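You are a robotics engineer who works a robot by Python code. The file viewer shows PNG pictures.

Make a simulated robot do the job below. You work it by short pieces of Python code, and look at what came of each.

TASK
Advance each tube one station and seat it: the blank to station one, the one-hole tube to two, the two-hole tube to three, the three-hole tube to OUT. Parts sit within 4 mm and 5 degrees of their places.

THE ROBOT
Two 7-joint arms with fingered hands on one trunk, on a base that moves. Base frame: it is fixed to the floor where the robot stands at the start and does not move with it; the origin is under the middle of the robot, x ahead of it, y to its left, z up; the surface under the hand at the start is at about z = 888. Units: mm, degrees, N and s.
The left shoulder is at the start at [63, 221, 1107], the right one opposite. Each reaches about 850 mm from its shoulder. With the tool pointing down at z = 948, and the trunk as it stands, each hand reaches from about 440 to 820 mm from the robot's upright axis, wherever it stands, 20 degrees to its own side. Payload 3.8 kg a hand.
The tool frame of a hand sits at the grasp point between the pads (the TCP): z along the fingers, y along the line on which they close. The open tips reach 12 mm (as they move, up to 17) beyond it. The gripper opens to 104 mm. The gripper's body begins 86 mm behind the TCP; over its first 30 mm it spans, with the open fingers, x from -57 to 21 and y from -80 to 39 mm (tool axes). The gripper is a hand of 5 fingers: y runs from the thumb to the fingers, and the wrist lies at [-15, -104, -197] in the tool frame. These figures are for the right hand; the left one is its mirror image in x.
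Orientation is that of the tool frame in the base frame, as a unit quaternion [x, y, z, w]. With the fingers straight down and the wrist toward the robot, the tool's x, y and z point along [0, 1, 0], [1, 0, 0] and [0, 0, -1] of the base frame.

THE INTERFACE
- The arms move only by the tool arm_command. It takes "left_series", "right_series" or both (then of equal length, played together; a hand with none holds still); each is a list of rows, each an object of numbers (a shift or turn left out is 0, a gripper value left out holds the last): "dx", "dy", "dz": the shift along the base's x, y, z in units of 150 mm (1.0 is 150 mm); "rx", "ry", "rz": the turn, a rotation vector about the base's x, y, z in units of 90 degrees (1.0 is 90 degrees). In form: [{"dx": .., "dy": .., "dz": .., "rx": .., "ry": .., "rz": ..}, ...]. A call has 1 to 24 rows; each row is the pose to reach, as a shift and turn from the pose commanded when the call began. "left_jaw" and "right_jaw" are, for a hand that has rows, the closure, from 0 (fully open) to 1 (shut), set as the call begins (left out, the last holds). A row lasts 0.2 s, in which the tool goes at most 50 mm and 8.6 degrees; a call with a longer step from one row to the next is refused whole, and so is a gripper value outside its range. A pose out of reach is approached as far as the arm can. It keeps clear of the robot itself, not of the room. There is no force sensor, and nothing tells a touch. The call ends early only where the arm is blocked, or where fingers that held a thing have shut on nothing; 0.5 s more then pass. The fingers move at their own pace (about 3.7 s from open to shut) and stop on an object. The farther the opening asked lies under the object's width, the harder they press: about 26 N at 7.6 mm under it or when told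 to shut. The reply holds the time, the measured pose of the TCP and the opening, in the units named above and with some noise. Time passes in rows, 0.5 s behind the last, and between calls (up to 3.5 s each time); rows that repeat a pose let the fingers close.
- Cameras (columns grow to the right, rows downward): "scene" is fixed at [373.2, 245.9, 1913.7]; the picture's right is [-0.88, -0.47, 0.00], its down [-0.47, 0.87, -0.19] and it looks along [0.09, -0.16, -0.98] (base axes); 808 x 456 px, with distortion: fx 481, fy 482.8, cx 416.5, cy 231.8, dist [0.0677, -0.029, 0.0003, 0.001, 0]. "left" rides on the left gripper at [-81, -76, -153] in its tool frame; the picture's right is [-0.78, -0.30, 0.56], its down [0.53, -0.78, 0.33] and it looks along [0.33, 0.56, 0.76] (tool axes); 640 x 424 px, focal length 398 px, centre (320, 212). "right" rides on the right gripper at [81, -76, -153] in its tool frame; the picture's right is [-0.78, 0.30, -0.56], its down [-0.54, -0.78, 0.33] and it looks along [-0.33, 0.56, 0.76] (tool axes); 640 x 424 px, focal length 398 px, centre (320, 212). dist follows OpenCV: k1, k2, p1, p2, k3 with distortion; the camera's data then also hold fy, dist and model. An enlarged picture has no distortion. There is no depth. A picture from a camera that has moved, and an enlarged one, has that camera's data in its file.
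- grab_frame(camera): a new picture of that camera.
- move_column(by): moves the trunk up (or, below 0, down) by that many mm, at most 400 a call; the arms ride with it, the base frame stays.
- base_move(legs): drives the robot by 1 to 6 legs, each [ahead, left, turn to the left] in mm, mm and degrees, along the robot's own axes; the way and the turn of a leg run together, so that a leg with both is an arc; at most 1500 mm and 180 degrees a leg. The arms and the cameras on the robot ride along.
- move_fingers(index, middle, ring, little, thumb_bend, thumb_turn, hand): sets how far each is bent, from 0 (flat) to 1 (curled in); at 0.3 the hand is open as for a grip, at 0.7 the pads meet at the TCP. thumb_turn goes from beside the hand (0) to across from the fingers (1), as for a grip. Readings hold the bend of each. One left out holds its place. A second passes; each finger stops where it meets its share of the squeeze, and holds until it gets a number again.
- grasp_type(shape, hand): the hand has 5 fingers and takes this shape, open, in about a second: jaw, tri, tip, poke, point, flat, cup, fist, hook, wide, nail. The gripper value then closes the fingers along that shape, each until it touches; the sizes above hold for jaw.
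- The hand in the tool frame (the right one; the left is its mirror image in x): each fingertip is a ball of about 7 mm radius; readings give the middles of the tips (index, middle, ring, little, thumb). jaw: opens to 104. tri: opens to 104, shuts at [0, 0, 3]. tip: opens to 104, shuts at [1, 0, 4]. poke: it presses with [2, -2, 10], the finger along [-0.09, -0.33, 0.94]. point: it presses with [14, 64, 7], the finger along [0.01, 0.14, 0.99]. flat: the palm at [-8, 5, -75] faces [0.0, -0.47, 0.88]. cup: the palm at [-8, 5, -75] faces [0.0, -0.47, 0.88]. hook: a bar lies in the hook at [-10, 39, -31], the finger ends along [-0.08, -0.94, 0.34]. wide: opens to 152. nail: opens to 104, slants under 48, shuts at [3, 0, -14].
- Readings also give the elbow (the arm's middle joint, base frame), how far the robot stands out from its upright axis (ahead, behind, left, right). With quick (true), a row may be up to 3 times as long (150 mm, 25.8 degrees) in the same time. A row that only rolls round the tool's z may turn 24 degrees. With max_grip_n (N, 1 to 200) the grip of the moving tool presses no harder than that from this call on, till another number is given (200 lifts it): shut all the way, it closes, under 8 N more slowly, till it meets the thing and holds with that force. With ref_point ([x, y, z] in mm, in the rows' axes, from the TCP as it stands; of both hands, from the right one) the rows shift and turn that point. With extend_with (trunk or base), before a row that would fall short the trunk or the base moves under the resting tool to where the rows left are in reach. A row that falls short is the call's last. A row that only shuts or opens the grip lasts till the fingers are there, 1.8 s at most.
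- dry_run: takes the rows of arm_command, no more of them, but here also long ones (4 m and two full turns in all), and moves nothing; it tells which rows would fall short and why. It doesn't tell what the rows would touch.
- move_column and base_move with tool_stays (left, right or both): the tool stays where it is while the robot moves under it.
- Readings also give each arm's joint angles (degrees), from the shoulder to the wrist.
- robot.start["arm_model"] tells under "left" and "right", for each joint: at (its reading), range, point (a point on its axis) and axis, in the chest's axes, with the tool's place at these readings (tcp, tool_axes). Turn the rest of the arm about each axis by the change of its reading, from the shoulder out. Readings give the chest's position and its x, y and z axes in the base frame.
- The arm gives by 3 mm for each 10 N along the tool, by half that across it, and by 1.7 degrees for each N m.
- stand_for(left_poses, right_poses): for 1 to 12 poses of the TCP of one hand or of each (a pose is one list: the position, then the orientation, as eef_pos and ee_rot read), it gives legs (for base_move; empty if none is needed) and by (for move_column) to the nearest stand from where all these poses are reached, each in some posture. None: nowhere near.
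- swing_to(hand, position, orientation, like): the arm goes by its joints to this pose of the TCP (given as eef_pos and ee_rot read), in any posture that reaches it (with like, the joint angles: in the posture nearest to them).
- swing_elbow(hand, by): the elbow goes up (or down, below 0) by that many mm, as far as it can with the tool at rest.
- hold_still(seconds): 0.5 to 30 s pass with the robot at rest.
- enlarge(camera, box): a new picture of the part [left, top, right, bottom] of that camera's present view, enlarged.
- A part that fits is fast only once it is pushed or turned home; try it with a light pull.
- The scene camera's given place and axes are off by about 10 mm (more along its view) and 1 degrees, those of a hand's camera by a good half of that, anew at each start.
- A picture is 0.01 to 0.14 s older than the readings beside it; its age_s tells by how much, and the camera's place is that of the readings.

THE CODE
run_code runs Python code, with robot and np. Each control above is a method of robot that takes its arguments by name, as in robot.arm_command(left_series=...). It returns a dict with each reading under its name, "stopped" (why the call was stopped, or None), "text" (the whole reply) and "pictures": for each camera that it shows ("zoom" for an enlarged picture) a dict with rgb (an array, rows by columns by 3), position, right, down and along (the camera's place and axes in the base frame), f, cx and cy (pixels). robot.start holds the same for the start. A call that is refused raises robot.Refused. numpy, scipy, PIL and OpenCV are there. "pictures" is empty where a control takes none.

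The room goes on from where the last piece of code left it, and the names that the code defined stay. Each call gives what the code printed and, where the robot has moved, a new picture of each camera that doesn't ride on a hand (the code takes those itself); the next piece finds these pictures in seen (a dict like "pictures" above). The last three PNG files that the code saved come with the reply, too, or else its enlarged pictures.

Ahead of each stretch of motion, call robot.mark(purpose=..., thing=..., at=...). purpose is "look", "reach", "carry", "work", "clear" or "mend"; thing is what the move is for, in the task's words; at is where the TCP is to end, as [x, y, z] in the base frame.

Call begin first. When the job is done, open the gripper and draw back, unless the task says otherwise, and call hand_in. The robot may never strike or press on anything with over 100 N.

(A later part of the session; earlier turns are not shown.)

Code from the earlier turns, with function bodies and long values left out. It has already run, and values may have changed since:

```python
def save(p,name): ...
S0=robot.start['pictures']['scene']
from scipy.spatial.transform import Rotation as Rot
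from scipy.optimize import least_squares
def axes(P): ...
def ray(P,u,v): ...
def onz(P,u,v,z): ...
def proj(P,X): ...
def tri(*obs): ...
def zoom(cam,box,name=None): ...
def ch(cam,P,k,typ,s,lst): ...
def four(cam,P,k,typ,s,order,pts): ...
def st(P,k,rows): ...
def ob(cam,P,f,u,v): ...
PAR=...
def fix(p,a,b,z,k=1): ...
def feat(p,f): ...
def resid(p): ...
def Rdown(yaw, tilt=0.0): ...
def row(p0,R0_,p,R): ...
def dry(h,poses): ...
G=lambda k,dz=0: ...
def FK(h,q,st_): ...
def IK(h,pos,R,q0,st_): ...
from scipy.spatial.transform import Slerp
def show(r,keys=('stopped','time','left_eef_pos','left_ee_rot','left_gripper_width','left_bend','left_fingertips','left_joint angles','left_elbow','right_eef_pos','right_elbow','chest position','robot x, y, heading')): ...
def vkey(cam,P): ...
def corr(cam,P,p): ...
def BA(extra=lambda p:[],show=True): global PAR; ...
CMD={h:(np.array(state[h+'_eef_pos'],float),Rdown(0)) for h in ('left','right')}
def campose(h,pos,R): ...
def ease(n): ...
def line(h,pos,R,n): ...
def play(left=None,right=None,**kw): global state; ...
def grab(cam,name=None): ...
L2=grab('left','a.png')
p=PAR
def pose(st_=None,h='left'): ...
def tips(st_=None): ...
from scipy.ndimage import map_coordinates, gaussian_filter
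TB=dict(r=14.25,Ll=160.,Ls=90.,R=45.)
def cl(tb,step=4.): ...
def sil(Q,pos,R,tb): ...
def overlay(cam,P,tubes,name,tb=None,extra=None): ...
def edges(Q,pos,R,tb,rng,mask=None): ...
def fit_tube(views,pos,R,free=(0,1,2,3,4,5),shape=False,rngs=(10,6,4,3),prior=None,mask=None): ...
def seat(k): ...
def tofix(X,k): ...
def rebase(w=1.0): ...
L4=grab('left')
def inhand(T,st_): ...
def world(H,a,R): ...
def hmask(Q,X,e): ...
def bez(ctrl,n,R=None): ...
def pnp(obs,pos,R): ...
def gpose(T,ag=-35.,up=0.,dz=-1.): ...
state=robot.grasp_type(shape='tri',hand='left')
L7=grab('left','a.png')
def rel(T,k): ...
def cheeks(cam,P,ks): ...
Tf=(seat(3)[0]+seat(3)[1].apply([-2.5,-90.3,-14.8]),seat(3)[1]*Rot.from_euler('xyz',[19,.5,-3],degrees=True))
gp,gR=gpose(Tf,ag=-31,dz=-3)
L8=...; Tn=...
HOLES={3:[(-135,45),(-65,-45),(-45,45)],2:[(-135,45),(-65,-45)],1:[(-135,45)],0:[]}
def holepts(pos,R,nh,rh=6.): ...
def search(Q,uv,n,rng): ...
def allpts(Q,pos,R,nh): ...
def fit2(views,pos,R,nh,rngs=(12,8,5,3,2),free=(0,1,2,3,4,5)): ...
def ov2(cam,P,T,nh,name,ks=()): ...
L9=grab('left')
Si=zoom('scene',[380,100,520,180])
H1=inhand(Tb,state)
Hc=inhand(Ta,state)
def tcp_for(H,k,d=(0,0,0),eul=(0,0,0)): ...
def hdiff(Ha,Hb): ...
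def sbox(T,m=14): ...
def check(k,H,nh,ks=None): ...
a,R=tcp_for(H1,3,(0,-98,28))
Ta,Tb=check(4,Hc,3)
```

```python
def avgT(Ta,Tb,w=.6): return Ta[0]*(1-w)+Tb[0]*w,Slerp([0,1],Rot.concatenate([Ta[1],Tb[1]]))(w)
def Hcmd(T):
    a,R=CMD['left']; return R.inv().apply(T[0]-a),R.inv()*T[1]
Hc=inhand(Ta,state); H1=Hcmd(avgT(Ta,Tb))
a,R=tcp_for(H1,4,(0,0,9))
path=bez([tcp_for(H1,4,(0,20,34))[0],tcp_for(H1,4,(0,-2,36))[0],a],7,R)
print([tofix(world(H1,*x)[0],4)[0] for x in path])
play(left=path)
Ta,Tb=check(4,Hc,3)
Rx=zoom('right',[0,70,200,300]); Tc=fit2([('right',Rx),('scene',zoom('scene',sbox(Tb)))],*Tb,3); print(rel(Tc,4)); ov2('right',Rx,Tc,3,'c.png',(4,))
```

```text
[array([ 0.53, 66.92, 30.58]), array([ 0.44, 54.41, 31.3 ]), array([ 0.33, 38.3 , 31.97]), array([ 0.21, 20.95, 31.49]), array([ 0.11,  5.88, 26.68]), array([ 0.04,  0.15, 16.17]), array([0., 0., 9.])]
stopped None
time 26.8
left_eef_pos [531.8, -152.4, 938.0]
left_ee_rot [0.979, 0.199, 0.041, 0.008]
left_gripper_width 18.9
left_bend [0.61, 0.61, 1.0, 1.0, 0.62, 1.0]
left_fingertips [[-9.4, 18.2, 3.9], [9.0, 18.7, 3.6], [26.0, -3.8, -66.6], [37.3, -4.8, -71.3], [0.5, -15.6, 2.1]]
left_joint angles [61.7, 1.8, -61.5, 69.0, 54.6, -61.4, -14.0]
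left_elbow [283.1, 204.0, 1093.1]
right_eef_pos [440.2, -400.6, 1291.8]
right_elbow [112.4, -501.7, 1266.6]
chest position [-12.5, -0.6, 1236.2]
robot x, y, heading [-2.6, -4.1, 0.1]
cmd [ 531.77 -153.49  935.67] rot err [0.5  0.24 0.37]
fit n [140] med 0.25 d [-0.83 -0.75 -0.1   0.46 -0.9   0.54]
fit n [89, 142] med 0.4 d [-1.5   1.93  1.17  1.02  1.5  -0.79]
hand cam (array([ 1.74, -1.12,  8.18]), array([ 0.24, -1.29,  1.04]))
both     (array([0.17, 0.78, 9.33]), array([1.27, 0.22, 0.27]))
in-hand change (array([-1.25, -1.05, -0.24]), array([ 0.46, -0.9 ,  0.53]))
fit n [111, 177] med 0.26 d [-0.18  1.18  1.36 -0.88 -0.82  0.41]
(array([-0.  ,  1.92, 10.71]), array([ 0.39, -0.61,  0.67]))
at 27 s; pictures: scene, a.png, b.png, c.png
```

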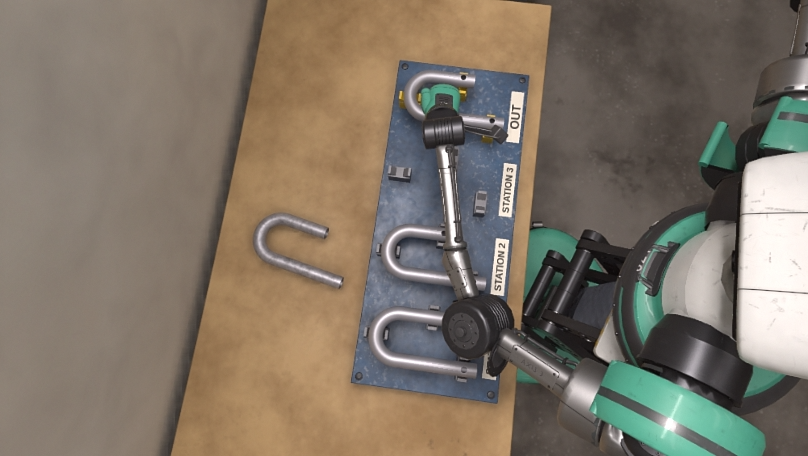

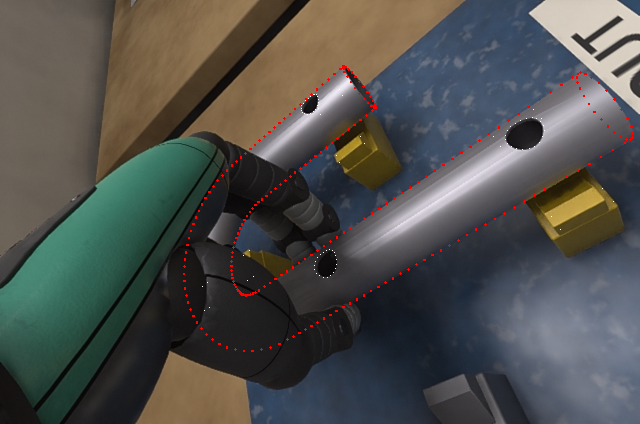

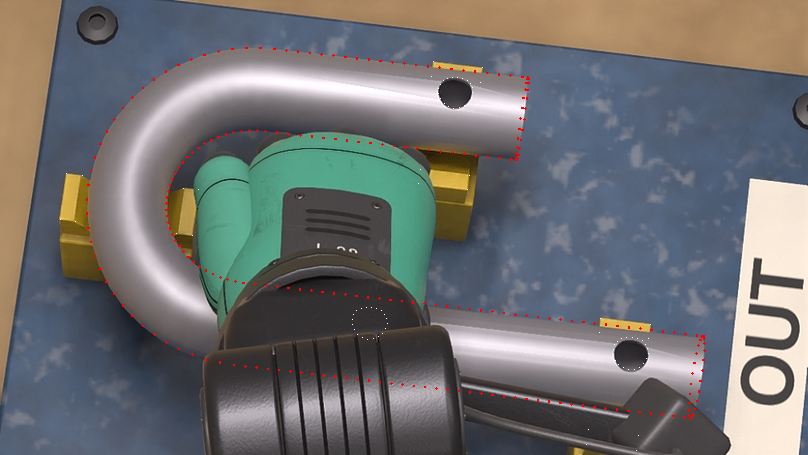

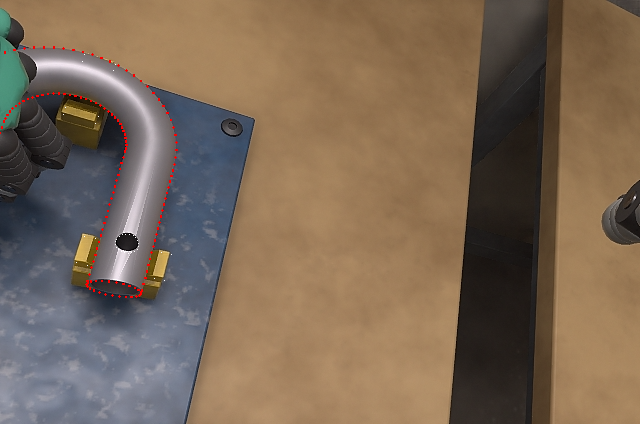

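```python
H1=Hcmd(avgT(Tb,Tc,.7))
a,R=tcp_for(H1,4,(0,0,-0.7))
play(left=line('left',a,R,3))
Ta,Tb=check(4,Hc,3)
Tc=fit2([('right',zoom('right',[0,70,200,300])),('scene',zoom('scene',sbox(Tb)))],*Tb,3); print(rel(Tc,4))
d_,e_=rel(Tc,4)
if np.abs(d_).max()<2.5 and np.abs(e_).max()<2:
    robot.mark(purpose='clear',thing='three-hole tube',at=[float(x) for x in a+[0,0,45]])
    play(left=[CMD['left']],left_jaw=0.48)
    Rx=zoom('right',[0,70,200,300]); Tc=fit2([('right',Rx),('scene',zoom('scene',sbox(Tb)))],*seat(4),3); print(rel(Tc,4)); ov2('right',Rx,Tc,3,'c.png',(4,)); print(tofix(tips(),4))
```

```text
stopped None
time 27.8
left_eef_pos [532.1, -153.7, 928.0]
left_ee_rot [0.98, 0.192, 0.04, 0.019]
left_gripper_width 18.9
left_bend [0.62, 0.62, 1.0, 1.0, 0.62, 1.0]
left_fingertips [[-8.3, 16.8, 3.9], [9.2, 18.1, 4.1], [26.0, -3.8, -66.6], [37.3, -4.8, -71.3], [0.5, -15.6, 2.1]]
left_joint angles [60.4, 1.8, -61.2, 68.1, 55.4, -59.3, -16.3]
left_elbow [282.9, 203.5, 1087.1]
right_eef_pos [439.2, -398.6, 1291.4]
right_elbow [112.4, -501.7, 1266.6]
chest position [-12.8, -0.2, 1236.8]
robot x, y, heading [-2.6, -4.0, 0.1]
cmd [ 532.56 -154.63  924.37] rot err [0.02 0.   0.06]
fit n [147] med 0.24 d [-0.12  1.5   3.02 -1.93  0.25  0.93]
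fit n [104, 199] med 0.31 d [-1.65  0.76  0.38  0.5   0.93 -0.47]
hand cam (array([ 1.57, -0.56,  2.06]), array([-3.33,  0.21,  0.56]))
both     (array([-0.09,  0.2 ,  2.41]), array([-2.84,  1.1 ,  0.05]))
in-hand change (array([-0.85,  0.95,  1.66]), array([-1.93,  0.26,  0.92]))
fit n [115, 196] med 0.28 d [ 0.03 -0.31 -0.92 -0.51 -0.88  0.41]
(array([-0.08, -0.15,  1.5 ]), array([-3.35,  0.25,  0.5 ]))
at 28 s; pictures: scene, a.png, b.png
```

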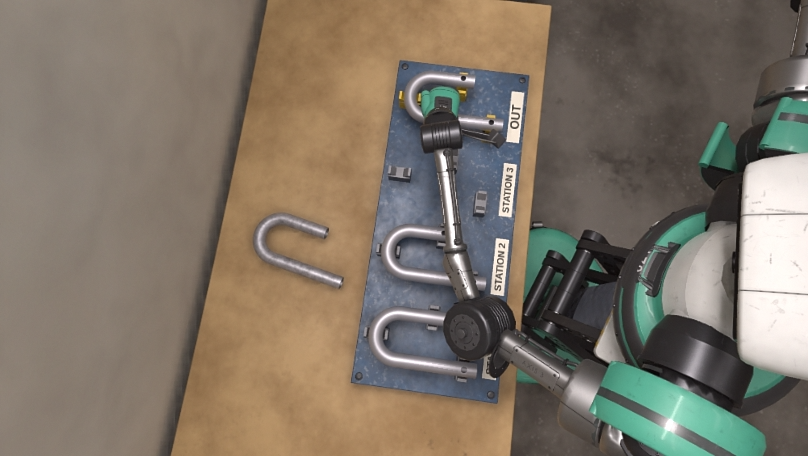

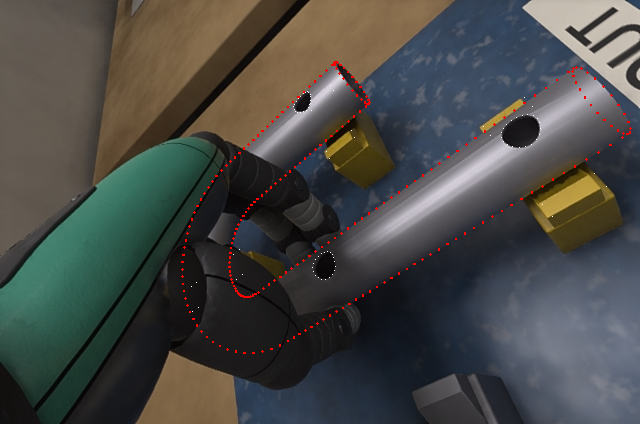

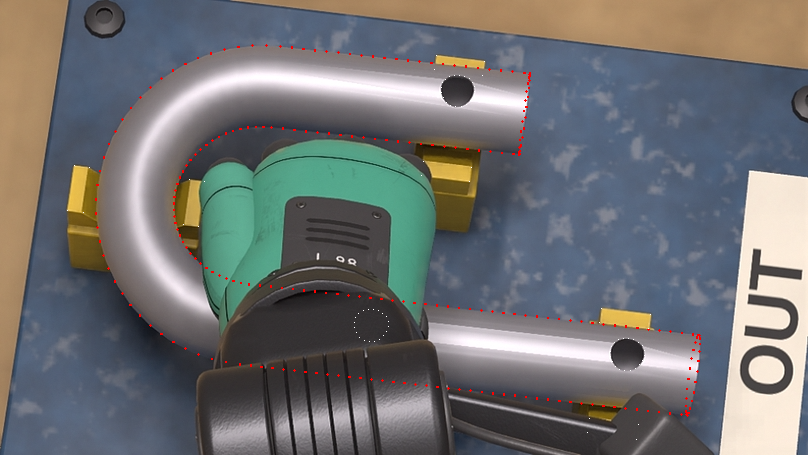

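```python
robot.mark(purpose='clear',thing='three-hole tube',at=[float(x) for x in a+[0,0,2]])
play(left=[(CMD['left'][0]+[0,0,2],CMD['left'][1])]*2,left_jaw=0.48)
Rx=zoom('right',[0,70,200,300]); Sx=zoom('scene',sbox(seat(4))); Tc=fit2([('right',Rx),('scene',Sx)],*seat(4),3); print(rel(Tc,4)); ov2('right',Rx,Tc,3,'c.png',(4,)); print(tofix(tips(),4))
_=grab('left','a.png')
```

```text
stopped None
time 28.6
left_eef_pos [532.4, -154.9, 925.7]
left_ee_rot [0.98, 0.192, 0.039, 0.019]
left_gripper_width 25.6
left_bend [0.6, 0.59, 1.0, 1.0, 0.61, 1.0]
left_fingertips [[-8.7, 20.6, 3.3], [9.4, 20.9, 4.4], [26.1, -4.4, -65.8], [37.3, -4.8, -71.3], [-0.1, -19.8, 2.9]]
left_joint angles [60.3, 1.8, -61.3, 68.0, 55.4, -59.2, -16.5]
left_elbow [282.9, 203.5, 1087.1]
right_eef_pos [439.0, -400.0, 1290.2]
right_elbow [112.4, -501.7, 1266.6]
chest position [-12.1, 0.2, 1236.8]
robot x, y, heading [-2.6, -4.2, 0.1]
cmd [ 532.56 -154.63  926.37] rot err [-0.01  0.12  0.06]
fit n [63, 201] med 0.26 d [ 0.03 -1.03 -1.55 -0.04 -0.04  0.24]
(array([ 0.03, -1.03, -1.55]), array([-0.04, -0.04,  0.24]))
[[-40.33  22.93  -9.51]
 [-22.19  22.99  -9.34]
 [-10.97  52.21  60.43]
 [ -0.2   53.14  66.66]
 [-32.57  63.49 -10.63]]
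at 29 s; pictures: scene, c.png, a.png
```

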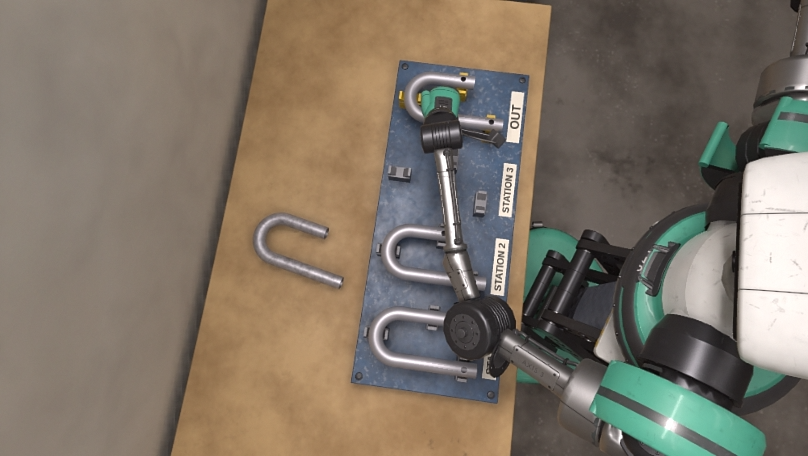

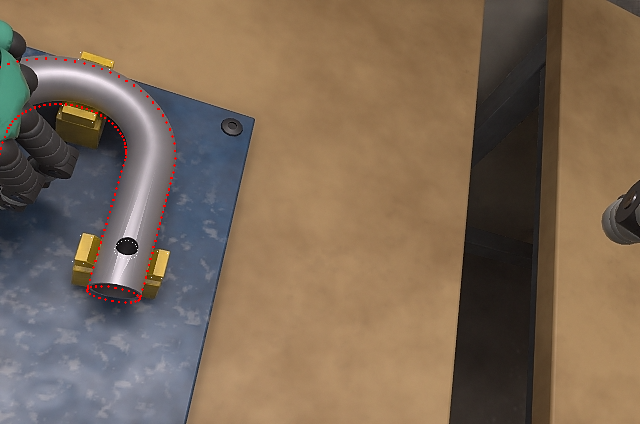

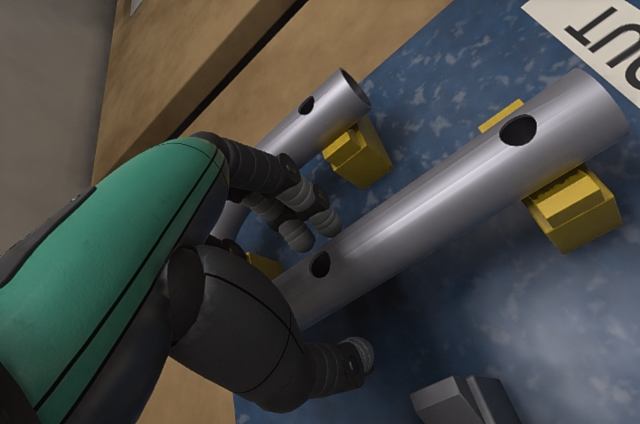

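```python
r=robot.grab_frame(camera='left'); print(r.get('left_gripper_width'),r.get('left_eef_pos'),r.get('time'))
def hop(goal,R,ztop,n,rad=35.,rad2=None):
    # up, across, down with rounded corners; the turn is made on the high part
    p0,R0_=CMD['left']; goal=np.array(goal,float); A=np.r_[p0[:2],ztop]; B_=np.r_[goal[:2],ztop]; u=(B_-A)/np.linalg.norm(B_-A); D=np.linalg.norm(B_-A)
    r1=min(rad,ztop-p0[2]); r2=min(rad if rad2 is None else rad2,ztop-goal[2]); h=min(D/2,90.); t=np.linspace(0,1,60)[:,None]; Z=np.array([0,0,1.])
    q=lambda a,b,c:(1-t)**2*a+2*t*(1-t)*b+t**2*c
    P_=np.vstack([p0,q(A-r1*Z,A,A+h*u),q(B_-h*u,B_,B_-r2*Z),goal]); dP=np.diff(P_,axis=0)*[1,1,2.0]
    s=np.r_[0,np.cumsum(np.linalg.norm(dP,axis=1))]; s/=s[-1]; sl=Slerp([0,1],Rot.concatenate([R0_,R])); out=[]
    for e in ease(n):
        x=np.array([np.interp(e,s,P_[:,j]) for j in range(3)]); out.append((x,sl(float(np.clip((x-A)@u/D,0,1)))))
    return out
gp,gR=gpose(seat(2),ag=-31,dz=-4)
path=hop(gp,gR,992,16,rad=32); print([tofix(x[0],2)[0].round() for x in path])
robot.mark(purpose='reach',thing='two-hole tube',at=[float(x) for x in gp])
play(left=path); print(tofix(tips(),2))
Lx=grab('left'); Ta=fit2([('left',Lx)],*seat(2),2); print(rel(Ta,2)); ov2('left',Lx,Ta,2,'a.png',(2,3)); print('tcp in tube',Ta[1].inv().apply(pose()[0]-Ta[0]))
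Rx=zoom('right',[0,70,200,300]); Sx=zoom('scene',sbox(seat(4))); Tc=fit2([('right',Rx),('scene',Sx)],*seat(4),3); print(rel(Tc,4)); ov2('scene',Sx,seat(4),3,'c.png',(4,))
```

```text
None None None
[array([ -32., -296.,    2.]), array([ -32., -296.,   13.]), array([ -32., -296.,   27.]), array([ -32., -289.,   43.]), array([ -32., -260.,   55.]), array([ -32., -219.,   59.]), array([ -32., -174.,   60.]), array([ -32., -127.,   60.]), array([-31., -81.,  60.]), array([-31., -36.,  60.]), array([-31.,   5.,  56.]), array([-31.,  36.,  45.]), array([-31.,  45.,  29.]), array([-31.,  45.,  15.]), array([-31.,  45.,   4.]), array([-31.,  45.,  -4.])]
stopped None
time 32.5
left_eef_pos [411.9, 161.9, 928.9]
left_ee_rot [0.983, 0.182, 0.001, -0.002]
left_gripper_width 53.7
left_bend [0.49, 0.49, 0.95, 0.96, 0.5, 1.0]
left_fingertips [[-9.0, 33.7, 4.1], [9.2, 33.6, 4.1], [24.5, -6.6, -56.2], [36.0, -7.4, -61.8], [-0.4, -35.6, 3.0]]
left_joint angles [33.4, 60.1, -39.8, 116.2, 81.9, -63.5, -30.1]
left_elbow [129.3, 460.9, 1107.4]
right_eef_pos [439.1, -399.6, 1290.3]
right_elbow [112.4, -501.7, 1266.6]
chest position [-12.1, -0.8, 1237.0]
robot x, y, heading [-2.6, -4.1, 0.1]
cmd [411.8  163.87 928.4 ] rot err [ 0.25 -0.07  0.04]
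[[-40.58   9.43  -7.74]
 [-22.38   9.54  -7.7 ]
 [ -7.27  49.54  52.79]
 [  4.22  50.32  58.42]
 [-32.03  78.73  -6.37]]
fit n [138] med 0.23 d [ 0.41 -0.83  0.34  0.18 -0.32  0.15]
(array([ 0.41, -0.83,  0.34]), array([ 0.18, -0.32,  0.14]))
tcp in tube [-31.94  44.02  -3.8 ]
fit n [67, 244] med 0.28 d [ 0.02 -0.89 -1.33 -0.15 -0.17  0.32]
(array([ 0.02, -0.89, -1.33]), array([-0.16, -0.16,  0.32]))
at 33 s; pictures: scene, a.png, c.png
```

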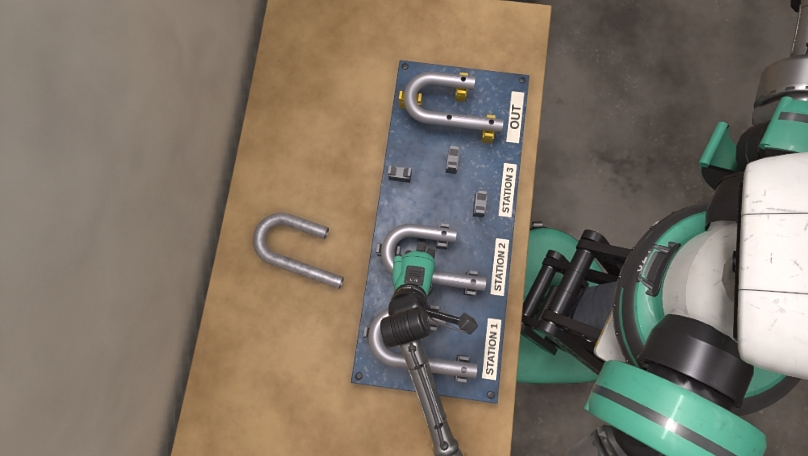

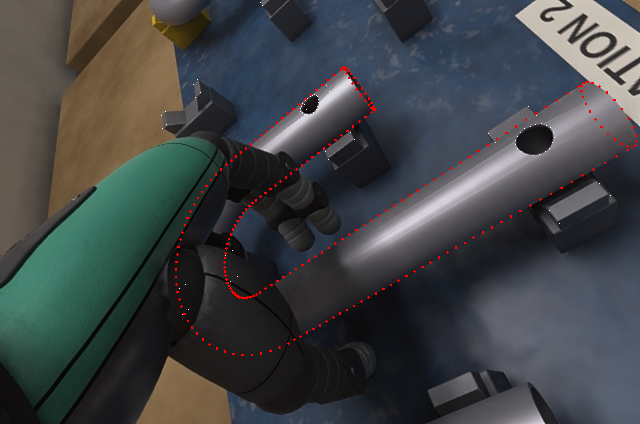

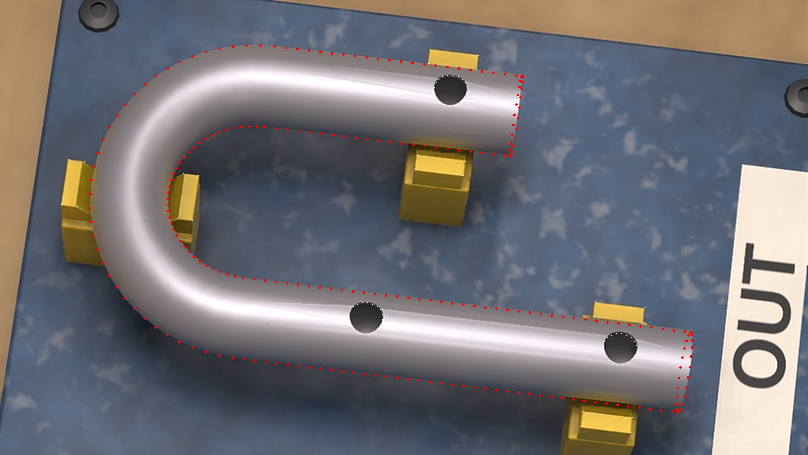

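```python
def grip(k,T,nh):
    play(left=[CMD['left']],left_jaw=1.0)
    Lx=grab('left'); Ta=fit2([('left',Lx)],*T,nh); print(rel(Ta,k)); ov2('left',Lx,Ta,nh,'c.png'); return Ta
Ta=grip(2,seat(2),2); Hc=inhand(Ta,state); H1=Hcmd(seat(2))
if state['stopped'] is None and 15<state['left_gripper_width']<28 and np.abs(rel(Ta,2)[1]).max()<4:
    a,R=tcp_for(H1,3,(0,0,15),(-1.8,-0.8,0))
    robot.mark(purpose='carry',thing='two-hole tube',at=[float(x) for x in tcp_for(H1,3)[0]])
    path=hop(a,R,CMD['left'][0][2]+40,13,rad=18); print([tofix(world(H1,*x)[0],3)[0].round() for x in path])
    play(left=path)
    Ta,Tb=check(3,Hc,2)
```

```text
stopped None
time 35.4
left_eef_pos [411.5, 161.9, 928.9]
left_ee_rot [0.983, 0.182, -0.001, -0.004]
left_gripper_width 18.0
left_bend [0.63, 0.64, 1.0, 1.0, 0.6, 1.0]
left_fingertips [[-7.0, 14.3, 4.7], [8.8, 14.8, 4.6], [24.5, -4.7, -64.5], [37.0, -7.1, -70.1], [-0.3, -19.0, 3.0]]
left_joint angles [33.4, 60.2, -39.8, 116.4, 81.8, -63.6, -29.9]
left_elbow [129.3, 460.9, 1107.4]
right_eef_pos [439.5, -399.6, 1290.3]
right_elbow [112.4, -501.7, 1266.6]
chest position [-11.8, -0.8, 1237.0]
robot x, y, heading [-2.6, -4.1, 0.1]
cmd [411.8  163.87 928.4 ] rot err [0.43 0.2  0.04]
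fit n [129] med 0.23 d [2.24 0.86 1.49 0.65 0.08 1.21]
(array([2.24, 0.86, 1.49]), array([0.65, 0.07, 1.21]))
[array([ -0., 170.,   5.]), array([ -0., 170.,  12.]), array([ -0., 170.,  21.]), array([  0., 161.,  32.]), array([  0., 139.,  38.]), array([  0., 112.,  40.]), array([ 0., 84., 41.]), array([ 0., 57., 41.]), array([ 0., 32., 39.]), array([ 0., 11., 34.]), array([ 0.,  1., 27.]), array([ 0.,  0., 20.]), array([ 0.,  0., 15.])]
stopped None
time 39.1
left_eef_pos [474.0, 7.5, 941.8]
left_ee_rot [0.983, 0.181, 0.007, 0.012]
left_gripper_width 16.2
left_bend [0.63, 0.63, 1.0, 1.0, 0.62, 1.0]
left_fingertips [[-8.5, 14.8, 4.6], [8.4, 16.7, 3.9], [25.6, -4.2, -65.9], [37.4, -5.5, -71.3], [0.1, -19.6, 1.6]]
left_joint angles [49.7, 31.1, -52.4, 100.4, 65.8, -68.2, -17.9]
left_elbow [225.2, 352.6, 1068.9]
right_eef_pos [440.4, -399.5, 1290.8]
right_elbow [106.9, -499.8, 1268.6]
chest position [-13.0, -0.1, 1238.6]
robot x, y, heading [-2.6, -4.1, 0.1]
cmd [472.63   5.14 941.56] rot err [ 0.19  0.35 -0.06]
fit n [139] med 0.26 d [-4.04 -3.82 -4.13  2.3  -0.24 -4.15]
fit n [100, 183] med 0.24 d [-1.59  0.67  0.65  0.59  0.42 -0.25]
hand cam (array([ 1.35,  0.31, 12.12]), array([ 1.01, -0.71, -3.05]))
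both     (array([-0.21,  1.05, 12.76]), array([ 1.6 , -0.28, -3.29]))
in-hand change (array([-0.71, -1.65, -2.41]), array([ 2.3 , -0.16, -4.16]))
at 39 s; pictures: scene, c.png, a.png, b.png
```

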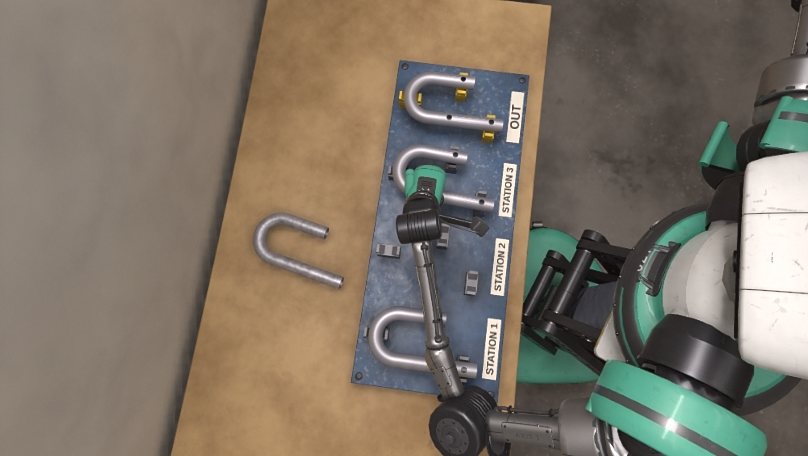

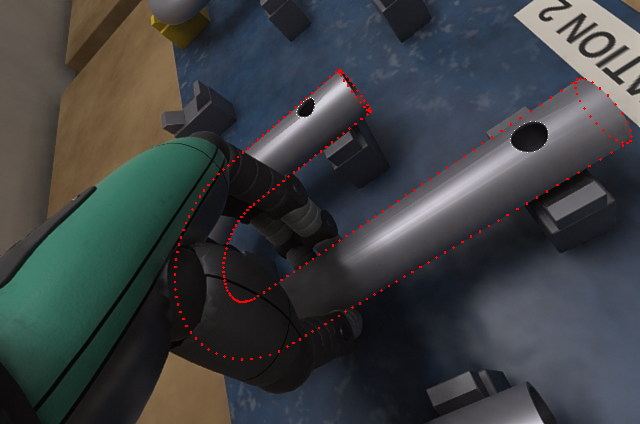

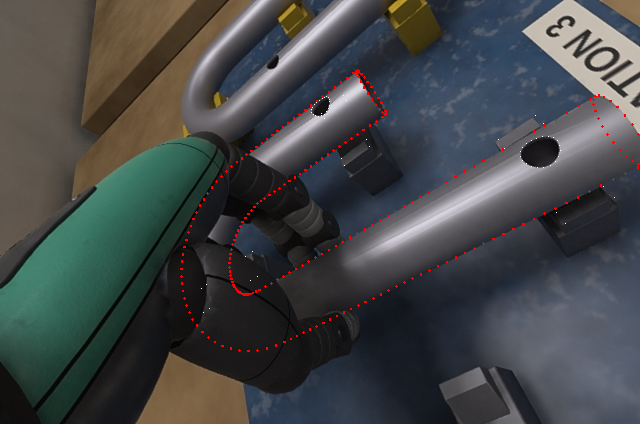

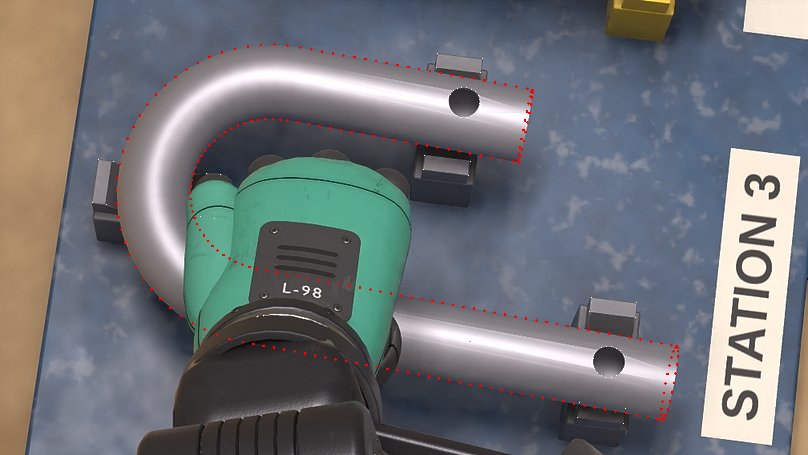

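```python
def lower(k,T,zend=0.):
    H=Hcmd(T); d0,e0=rel(T,k); path=[]
    for s,z in ((.45,.1),(.9,.35),(1,.7),(1,.92),(1,1)):
        path.append(tcp_for(H,k,(d0[0]*(1-s),d0[1]*(1-s),d0[2]*(1-z)+zend*z),e0*(1-s)))
    play(left=path)
def release(k,thing,nh):
    robot.mark(purpose='clear',thing=thing,at=[float(x) for x in CMD['left'][0]])
    play(left=[CMD['left']],left_jaw=0.48)
    Lx=grab('left'); Sx=zoom('scene',sbox(seat(k))); Tc=fit2([('left',Lx),('scene',Sx)],*seat(k),nh); print('released',rel(Tc,k))
    ov2('left',Lx,seat(k),nh,'a.png',(k,)); ov2('scene',Sx,seat(k),nh,'b.png',(k,)); print(tofix(tips(),k))
Hc=inhand(Ta,state)
lower(3,avgT(Ta,Tb,.8),-0.3)
Ta,Tb=check(3,Hc,2); d_,e_=rel(Tb,3)
if state['stopped'] is None and np.abs(d_).max()<3 and np.abs(e_).max()<3.5: release(3,'two-hole tube',2)
```

```text
stopped None
time 40.4
left_eef_pos [471.9, 1.9, 929.1]
left_ee_rot [0.977, 0.21, 0.009, 0.026]
left_gripper_width 16.6
left_bend [0.63, 0.63, 1.0, 1.0, 0.6, 1.0]
left_fingertips [[-9.8, 14.9, 4.4], [7.5, 15.4, 4.4], [25.6, -4.2, -65.9], [37.4, -5.5, -71.3], [-0.7, -18.8, 2.1]]
left_joint angles [47.0, 31.4, -52.6, 101.5, 62.5, -64.7, -14.5]
left_elbow [220.7, 351.1, 1057.0]
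right_eef_pos [440.3, -399.3, 1290.9]
right_elbow [106.9, -499.8, 1268.6]
chest position [-13.1, -0.0, 1238.7]
robot x, y, heading [-2.6, -4.1, 0.1]
cmd [471.24   1.58 927.75] rot err [0.13 0.02 0.08]
fit n [137] med 0.33 d [-0.58  0.4   1.05 -1.52  0.92  0.13]
fit n [98, 187] med 0.34 d [-0.66  1.93  1.74  1.06  0.56 -0.16]
hand cam (array([-0.52, -1.81,  1.69]), array([-2.15,  0.29,  0.46]))
both     (array([-1.19,  0.18,  3.36]), array([-1.09,  0.84,  0.29]))
in-hand change (array([-0.69,  0.32,  0.38]), array([-1.51,  0.92,  0.12]))
at 40 s; pictures: scene, a.png, b.png
```

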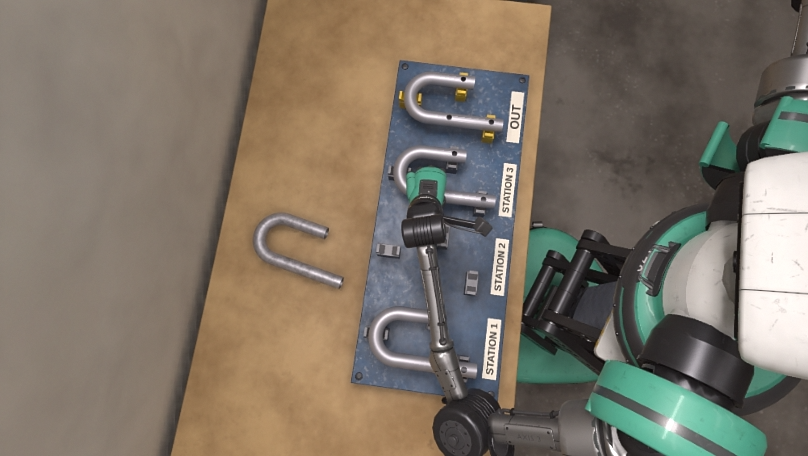

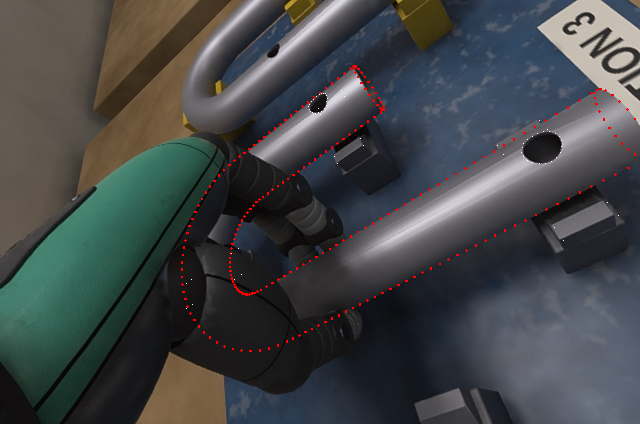

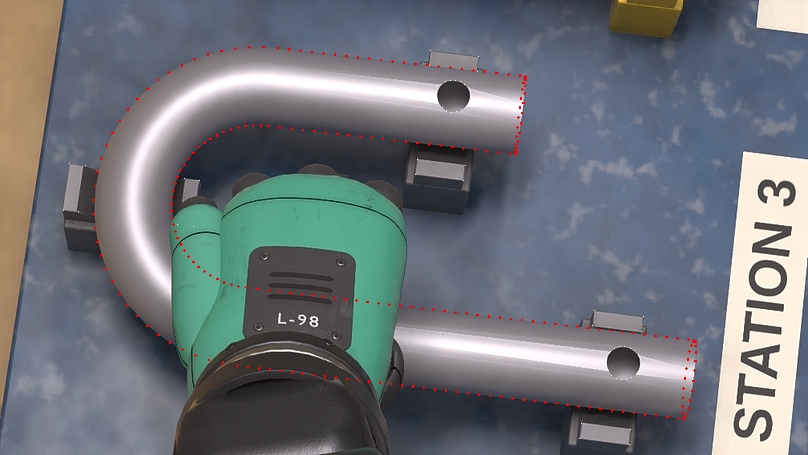

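```python
a=CMD['left'][0]+seat(3)[1].apply([1.2,0,-1.0])
robot.mark(purpose='clear',thing='two-hole tube',at=[float(x) for x in a])
play(left=[(a,CMD['left'][1])]*2,left_jaw=0.48)
Lx=grab('left'); Sx=zoom('scene',sbox(seat(3))); Tc=fit2([('left',Lx),('scene',Sx)],*seat(3),2); print('released',rel(Tc,3))
ov2('left',Lx,seat(3),2,'a.png',(3,)); ov2('scene',Sx,seat(3),2,'b.png',(3,))
gp,gR=gpose(seat(1),ag=-31,dz=-4)
path=hop(gp,gR,992,16,rad=32); r=dry('left',path)
```

```text
stopped None
time 41.3
left_eef_pos [473.3, 1.7, 928.7]
left_ee_rot [0.978, 0.209, 0.009, 0.026]
left_gripper_width 24.2
left_bend [0.6, 0.6, 1.0, 1.0, 0.59, 1.0]
left_fingertips [[-9.6, 19.7, 4.9], [8.2, 19.3, 4.4], [25.5, -4.8, -65.9], [37.4, -5.5, -71.3], [-0.5, -23.4, 2.5]]
left_joint angles [47.0, 31.3, -52.6, 101.2, 62.5, -64.6, -14.7]
left_elbow [220.7, 351.1, 1057.0]
right_eef_pos [440.0, -399.4, 1290.9]
right_elbow [106.9, -499.8, 1268.6]
chest position [-13.4, -0.0, 1238.7]
robot x, y, heading [-2.6, -4.1, 0.1]
cmd [472.36   2.01 926.75] rot err [ 0.13  0.02 -0.06]
fit n [104, 209] med 0.3 d [0.03 0.42 1.13 0.67 0.46 0.24]
released (array([0.03, 0.42, 1.13]), array([0.68, 0.46, 0.24]))
every row is in reach
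left fingertips at the last pose, as now bent (base frame): [[354.0, 288.0, 925.0], [370.0, 294.0, 925.0], [372.0, 338.0, 988.0], [383.0, 342.0, 994.0], [338.0, 354.0, 926.0]]
at 42 s; pictures: scene, a.png, b.png
```

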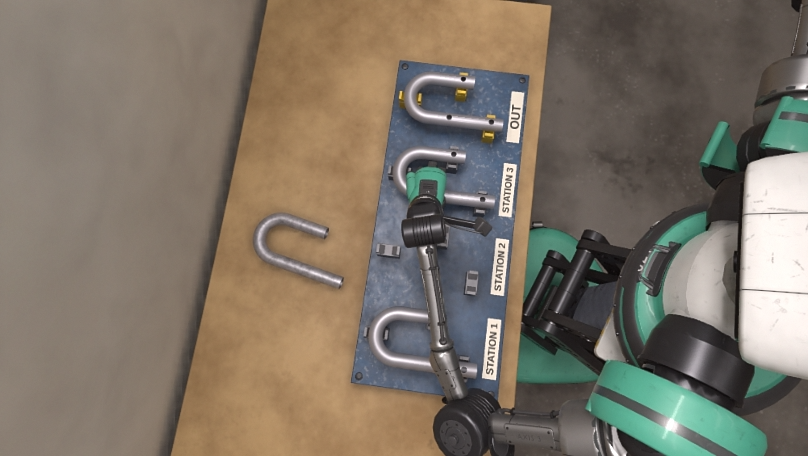

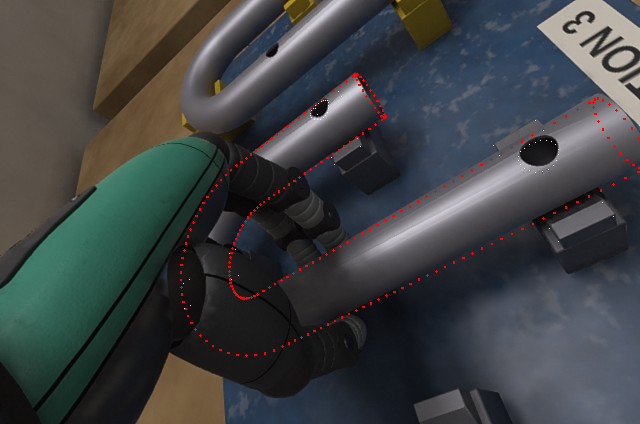

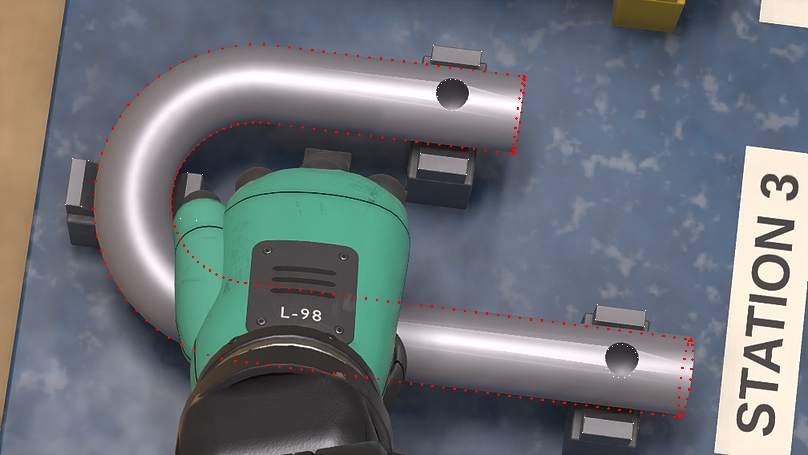

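```python
Lx=grab('left'); Sx=zoom('scene',sbox(seat(3))); Tc=fit2([('left',Lx),('scene',Sx)],*seat(3),2); print('released',rel(Tc,3))
ov2('left',Lx,seat(3),2,'a.png',(3,))
```

```text
fit n [112, 209] med 0.35 d [0.03 0.41 1.14 0.69 0.36 0.26]
released (array([0.03, 0.41, 1.14]), array([0.69, 0.36, 0.26]))
at 42 s; pictures: a.png
```

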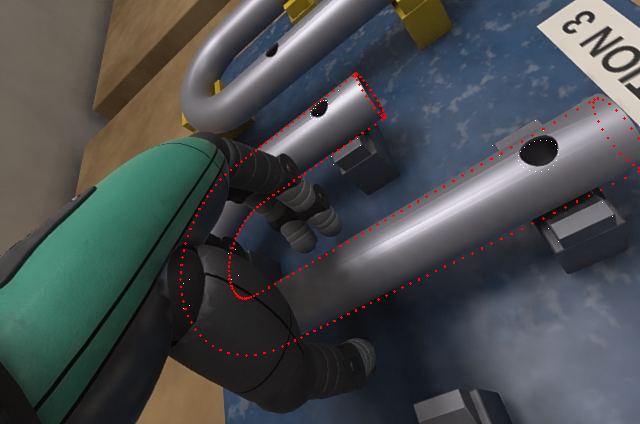

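```python
gp,gR=gpose(seat(1),ag=-31.5,dz=-4.5)
robot.mark(purpose='reach',thing='one-hole tube',at=[float(x) for x in gp])
play(left=hop(gp,gR,992,16,rad=32)); print(tofix(tips(),1))
Lx=grab('left'); Ta=fit2([('left',Lx)],*seat(1),1); print(rel(Ta,1)); ov2('left',Lx,Ta,1,'a.png',(1,2)); print('tcp in tube',Ta[1].inv().apply(pose()[0]-Ta[0]))
Sx=zoom('scene',sbox(seat(3))); Tc=fit2([('scene',Sx)],*seat(3),2,free=(0,1,5)); print(rel(Tc,3)); ov2('scene',Sx,seat(3),2,'c.png',(3,))
```

```text
stopped None
time 45.3
left_eef_pos [350.3, 322.0, 929.3]
left_ee_rot [0.983, 0.182, -0.002, 0.0]
left_gripper_width 54.3
left_bend [0.49, 0.49, 0.95, 0.96, 0.49, 1.0]
left_fingertips [[-8.9, 34.7, 4.2], [9.2, 34.1, 4.0], [24.1, -7.2, -55.2], [36.6, -9.1, -61.1], [0.7, -35.2, 3.2]]
left_joint angles [18.6, 98.6, -39.0, 116.2, 125.4, -44.8, -69.0]
left_elbow [41.2, 513.5, 1266.0]
right_eef_pos [440.0, -399.2, 1291.1]
right_elbow [108.3, -499.2, 1266.9]
chest position [-13.3, 0.1, 1238.2]
robot x, y, heading [-2.6, -4.1, 0.1]
cmd [350.64 322.32 927.9 ] rot err [-0.04  0.23  0.04]
[[-40.82  10.12  -7.29]
 [-22.72  10.73  -7.16]
 [ -7.62  52.    52.01]
 [  4.91  53.9   57.86]
 [-31.27  80.02  -6.28]]
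fit n [128] med 0.25 d [-1.04 -1.13 -0.88 -0.06 -0.24  0.24]
(array([-1.04, -1.13, -0.88]), array([-0.06, -0.24,  0.24]))
tcp in tube [-30.71  46.08  -2.04]
fit n [239] med 0.25 d [0.03 0.12 0.43]
(array([0.03, 0.12, 0.  ]), array([0.  , 0.  , 0.43]))
at 45 s; pictures: scene, a.png, c.png
```

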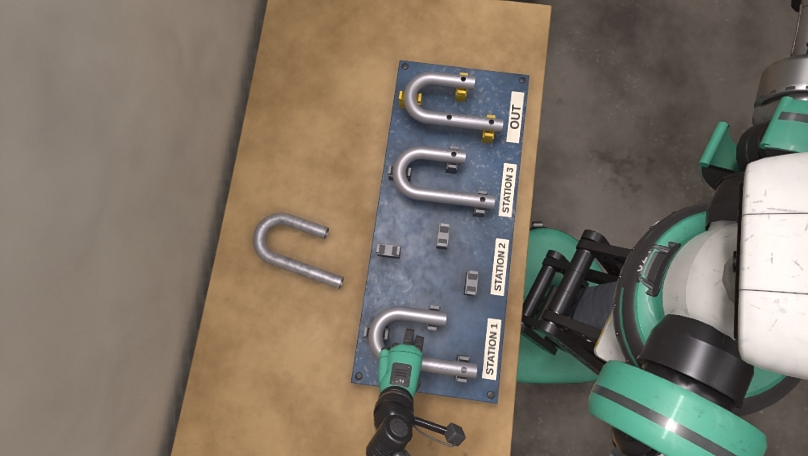

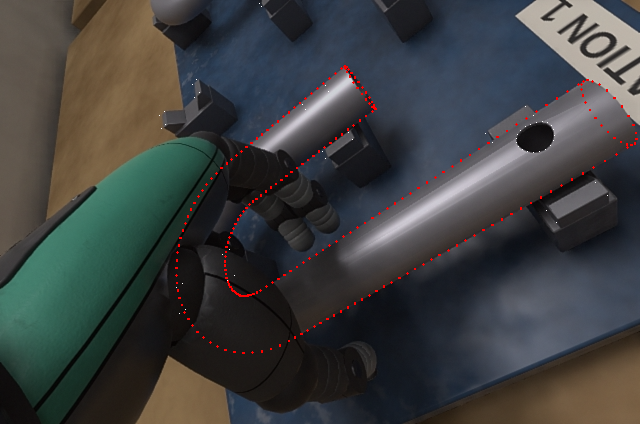

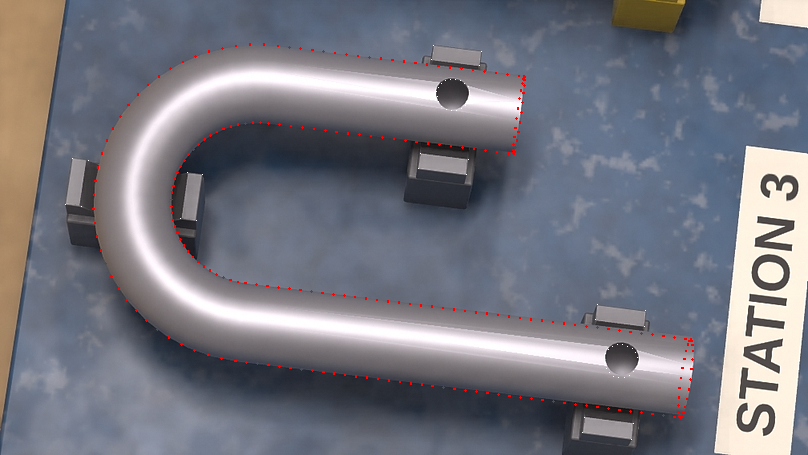

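```python
Ta=grip(1,seat(1),1); Hc=inhand(Ta,state); H1=Hcmd(seat(1))
if state['stopped'] is None and 14<state['left_gripper_width']<28 and np.abs(rel(Ta,1)[1]).max()<4:
    a,R=tcp_for(H1,2,(0,0,16),(-2.2,-0.5,0))
    robot.mark(purpose='carry',thing='one-hole tube',at=[float(x) for x in tcp_for(H1,2)[0]])
    play(left=hop(a,R,CMD['left'][0][2]+40,13,rad=18))
    Ta,Tb=check(2,Hc,1)
```

```text
stopped None
time 47.6
left_eef_pos [349.0, 322.7, 927.7]
left_ee_rot [0.984, 0.181, -0.003, -0.001]
left_gripper_width 19.4
left_bend [0.63, 0.63, 0.98, 1.0, 0.63, 1.0]
left_fingertips [[-8.0, 16.9, 3.8], [9.5, 17.5, 4.5], [24.5, -6.7, -59.3], [35.6, -7.5, -67.3], [-0.1, -16.0, 1.8]]
left_joint angles [18.5, 98.6, -39.1, 116.2, 125.3, -44.7, -69.1]
left_elbow [41.2, 513.5, 1266.0]
right_eef_pos [439.9, -399.2, 1291.1]
right_elbow [108.3, -499.2, 1266.9]
chest position [-13.3, 0.1, 1238.2]
robot x, y, heading [-2.6, -4.1, 0.1]
cmd [350.64 322.32 927.9 ] rot err [ 0.05  0.36 -0.09]
fit n [115] med 0.24 d [-0.67 -1.47 -0.22  1.12  0.01  1.17]
(array([-0.67, -1.47, -0.22]), array([ 1.12, -0.  ,  1.17]))
stopped None
time 50.7
left_eef_pos [408.8, 165.8, 953.5]
left_ee_rot [0.982, 0.184, 0.017, 0.021]
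left_gripper_width 3.4
left_bend [0.71, 0.75, 1.0, 1.0, 0.69, 1.0]
left_fingertips [[-11.4, 4.0, 2.9], [10.8, -4.7, -3.1], [24.8, -3.8, -66.5], [37.6, -5.3, -70.6], [-4.2, -1.4, -0.5]]
left_joint angles [31.0, 62.4, -35.2, 118.7, 84.6, -61.9, -30.9]
left_elbow [117.4, 475.3, 1111.9]
right_eef_pos [435.5, -399.6, 1292.1]
right_elbow [106.8, -501.5, 1266.8]
chest position [-16.1, 0.9, 1237.5]
robot x, y, heading [-2.8, -4.0, 0.1]
cmd [411.46 163.52 941.9 ] rot err [-0.14 -1.1   0.31]
fit n [24] med 0.38 d [ -2.15  -1.38 -16.29  -2.89  12.57  -2.1 ]
fit n [22, 20] med 0.42 d [-1.08  0.75  0.38  2.18  2.96 -1.48]
hand cam (array([-2.37, -0.95, 12.68]), array([-4.94, 10.7 , -1.24]))
both     (array([-3.36, -0.14, 13.19]), array([-3.13, 13.55, -2.97]))
in-hand change (array([  0.03,  -0.13, -11.79]), array([-3.17, 12.51, -2.46]))
at 51 s; pictures: scene, c.png, a.png, b.png
```

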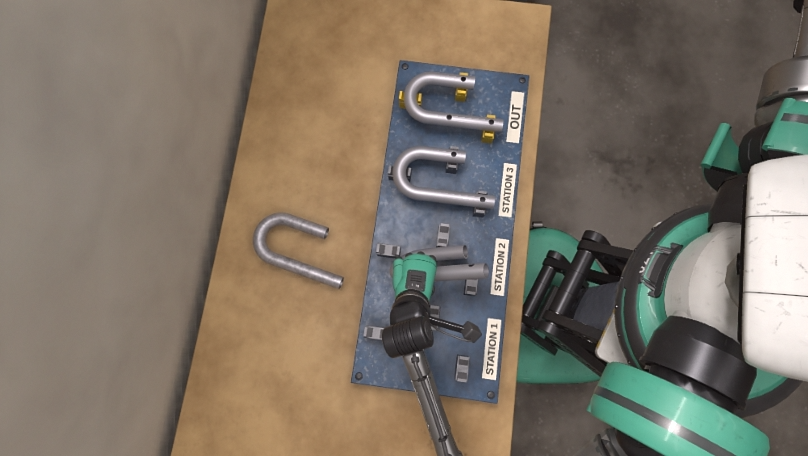

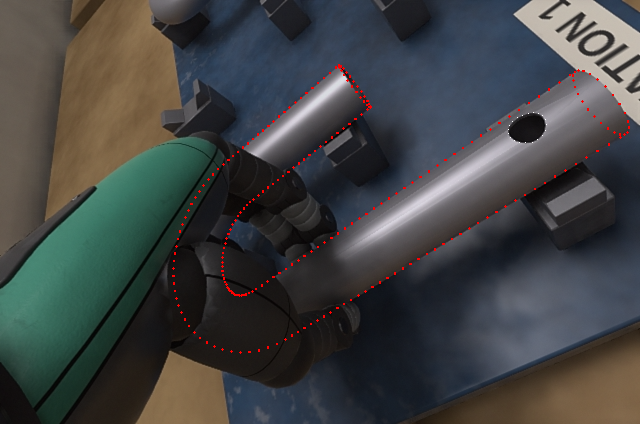

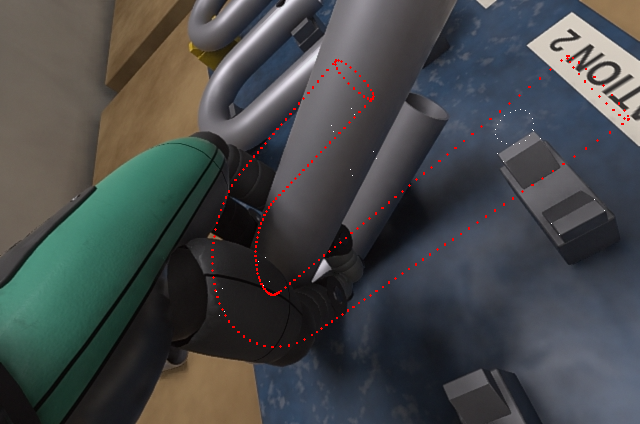

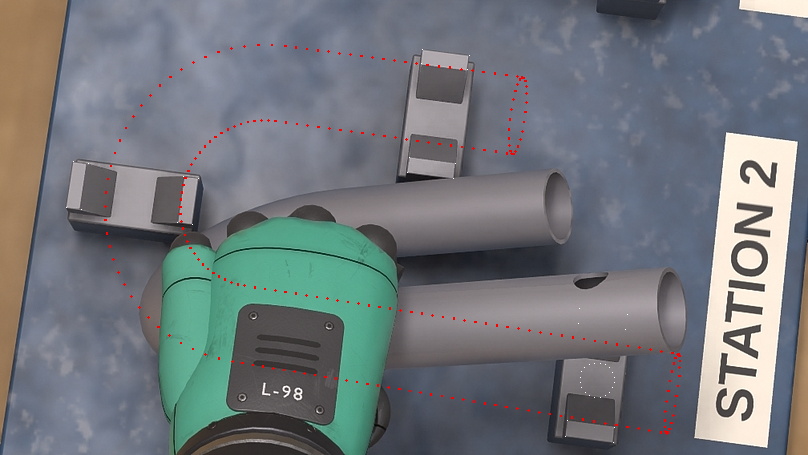

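```python
L10=grab('left','a.png'); Sj=zoom('scene',[370,222,505,298],'b.png'); Lz=zoom('left',[190,140,430,340],'c.png')
print(state['text'])
```

```text
time: 50.7
left_eef_pos: [408.8, 165.8, 953.5]
left_ee_rot: [0.982, 0.184, 0.017, 0.021]
left_gripper_width: 3.4
left_shape: tri
left_bend: [0.71, 0.75, 1.0, 1.0, 0.69, 1.0]
left_fingertips: [[-11.4, 4.0, 2.9], [10.8, -4.7, -3.1], [24.8, -3.8, -66.5], [37.6, -5.3, -70.6], [-4.2, -1.4, -0.5]]
left_joint angles: [31.0, 62.4, -35.2, 118.7, 84.6, -61.9, -30.9]
left_elbow: [117.4, 475.3, 1111.9]
right_eef_pos: [435.5, -399.6, 1292.1]
right_ee_rot: [0.707, 0.707, 0.0, 0.0]
right_gripper_width: 103.6
right_shape: jaw
right_bend: [0.3, 0.3, 0.3, 0.3, 0.3, 0.97]
right_fingertips: [[6.2, 57.6, 2.2], [-10.4, 59.3, 3.8], [-28.6, 58.4, 0.1], [-42.7, 56.4, -18.8], [0.5, -59.2, 2.0]]
right_joint angles: [104.9, 78.0, -58.5, 100.3, -93.9, 97.4, -159.5]
right_elbow: [106.8, -501.5, 1266.8]
left joints allow a turn about the tool's z of: [160.0, -110.0]
trunk travel left (down, up): [-308.0, 148.0]
robot x, y, heading: [-2.8, -4.0, 0.1]
stands out: [513.0, 316.0, 551.0, 566.0]
chest position: [-16.1, 0.9, 1237.5]
chest axes: [[0.9984, 0.0003, -0.0562], [-0.0004, 1.0, -0.0004], [0.0562, 0.0005, 0.9984]]
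at 51 s; pictures: a.png, b.png, c.png
```

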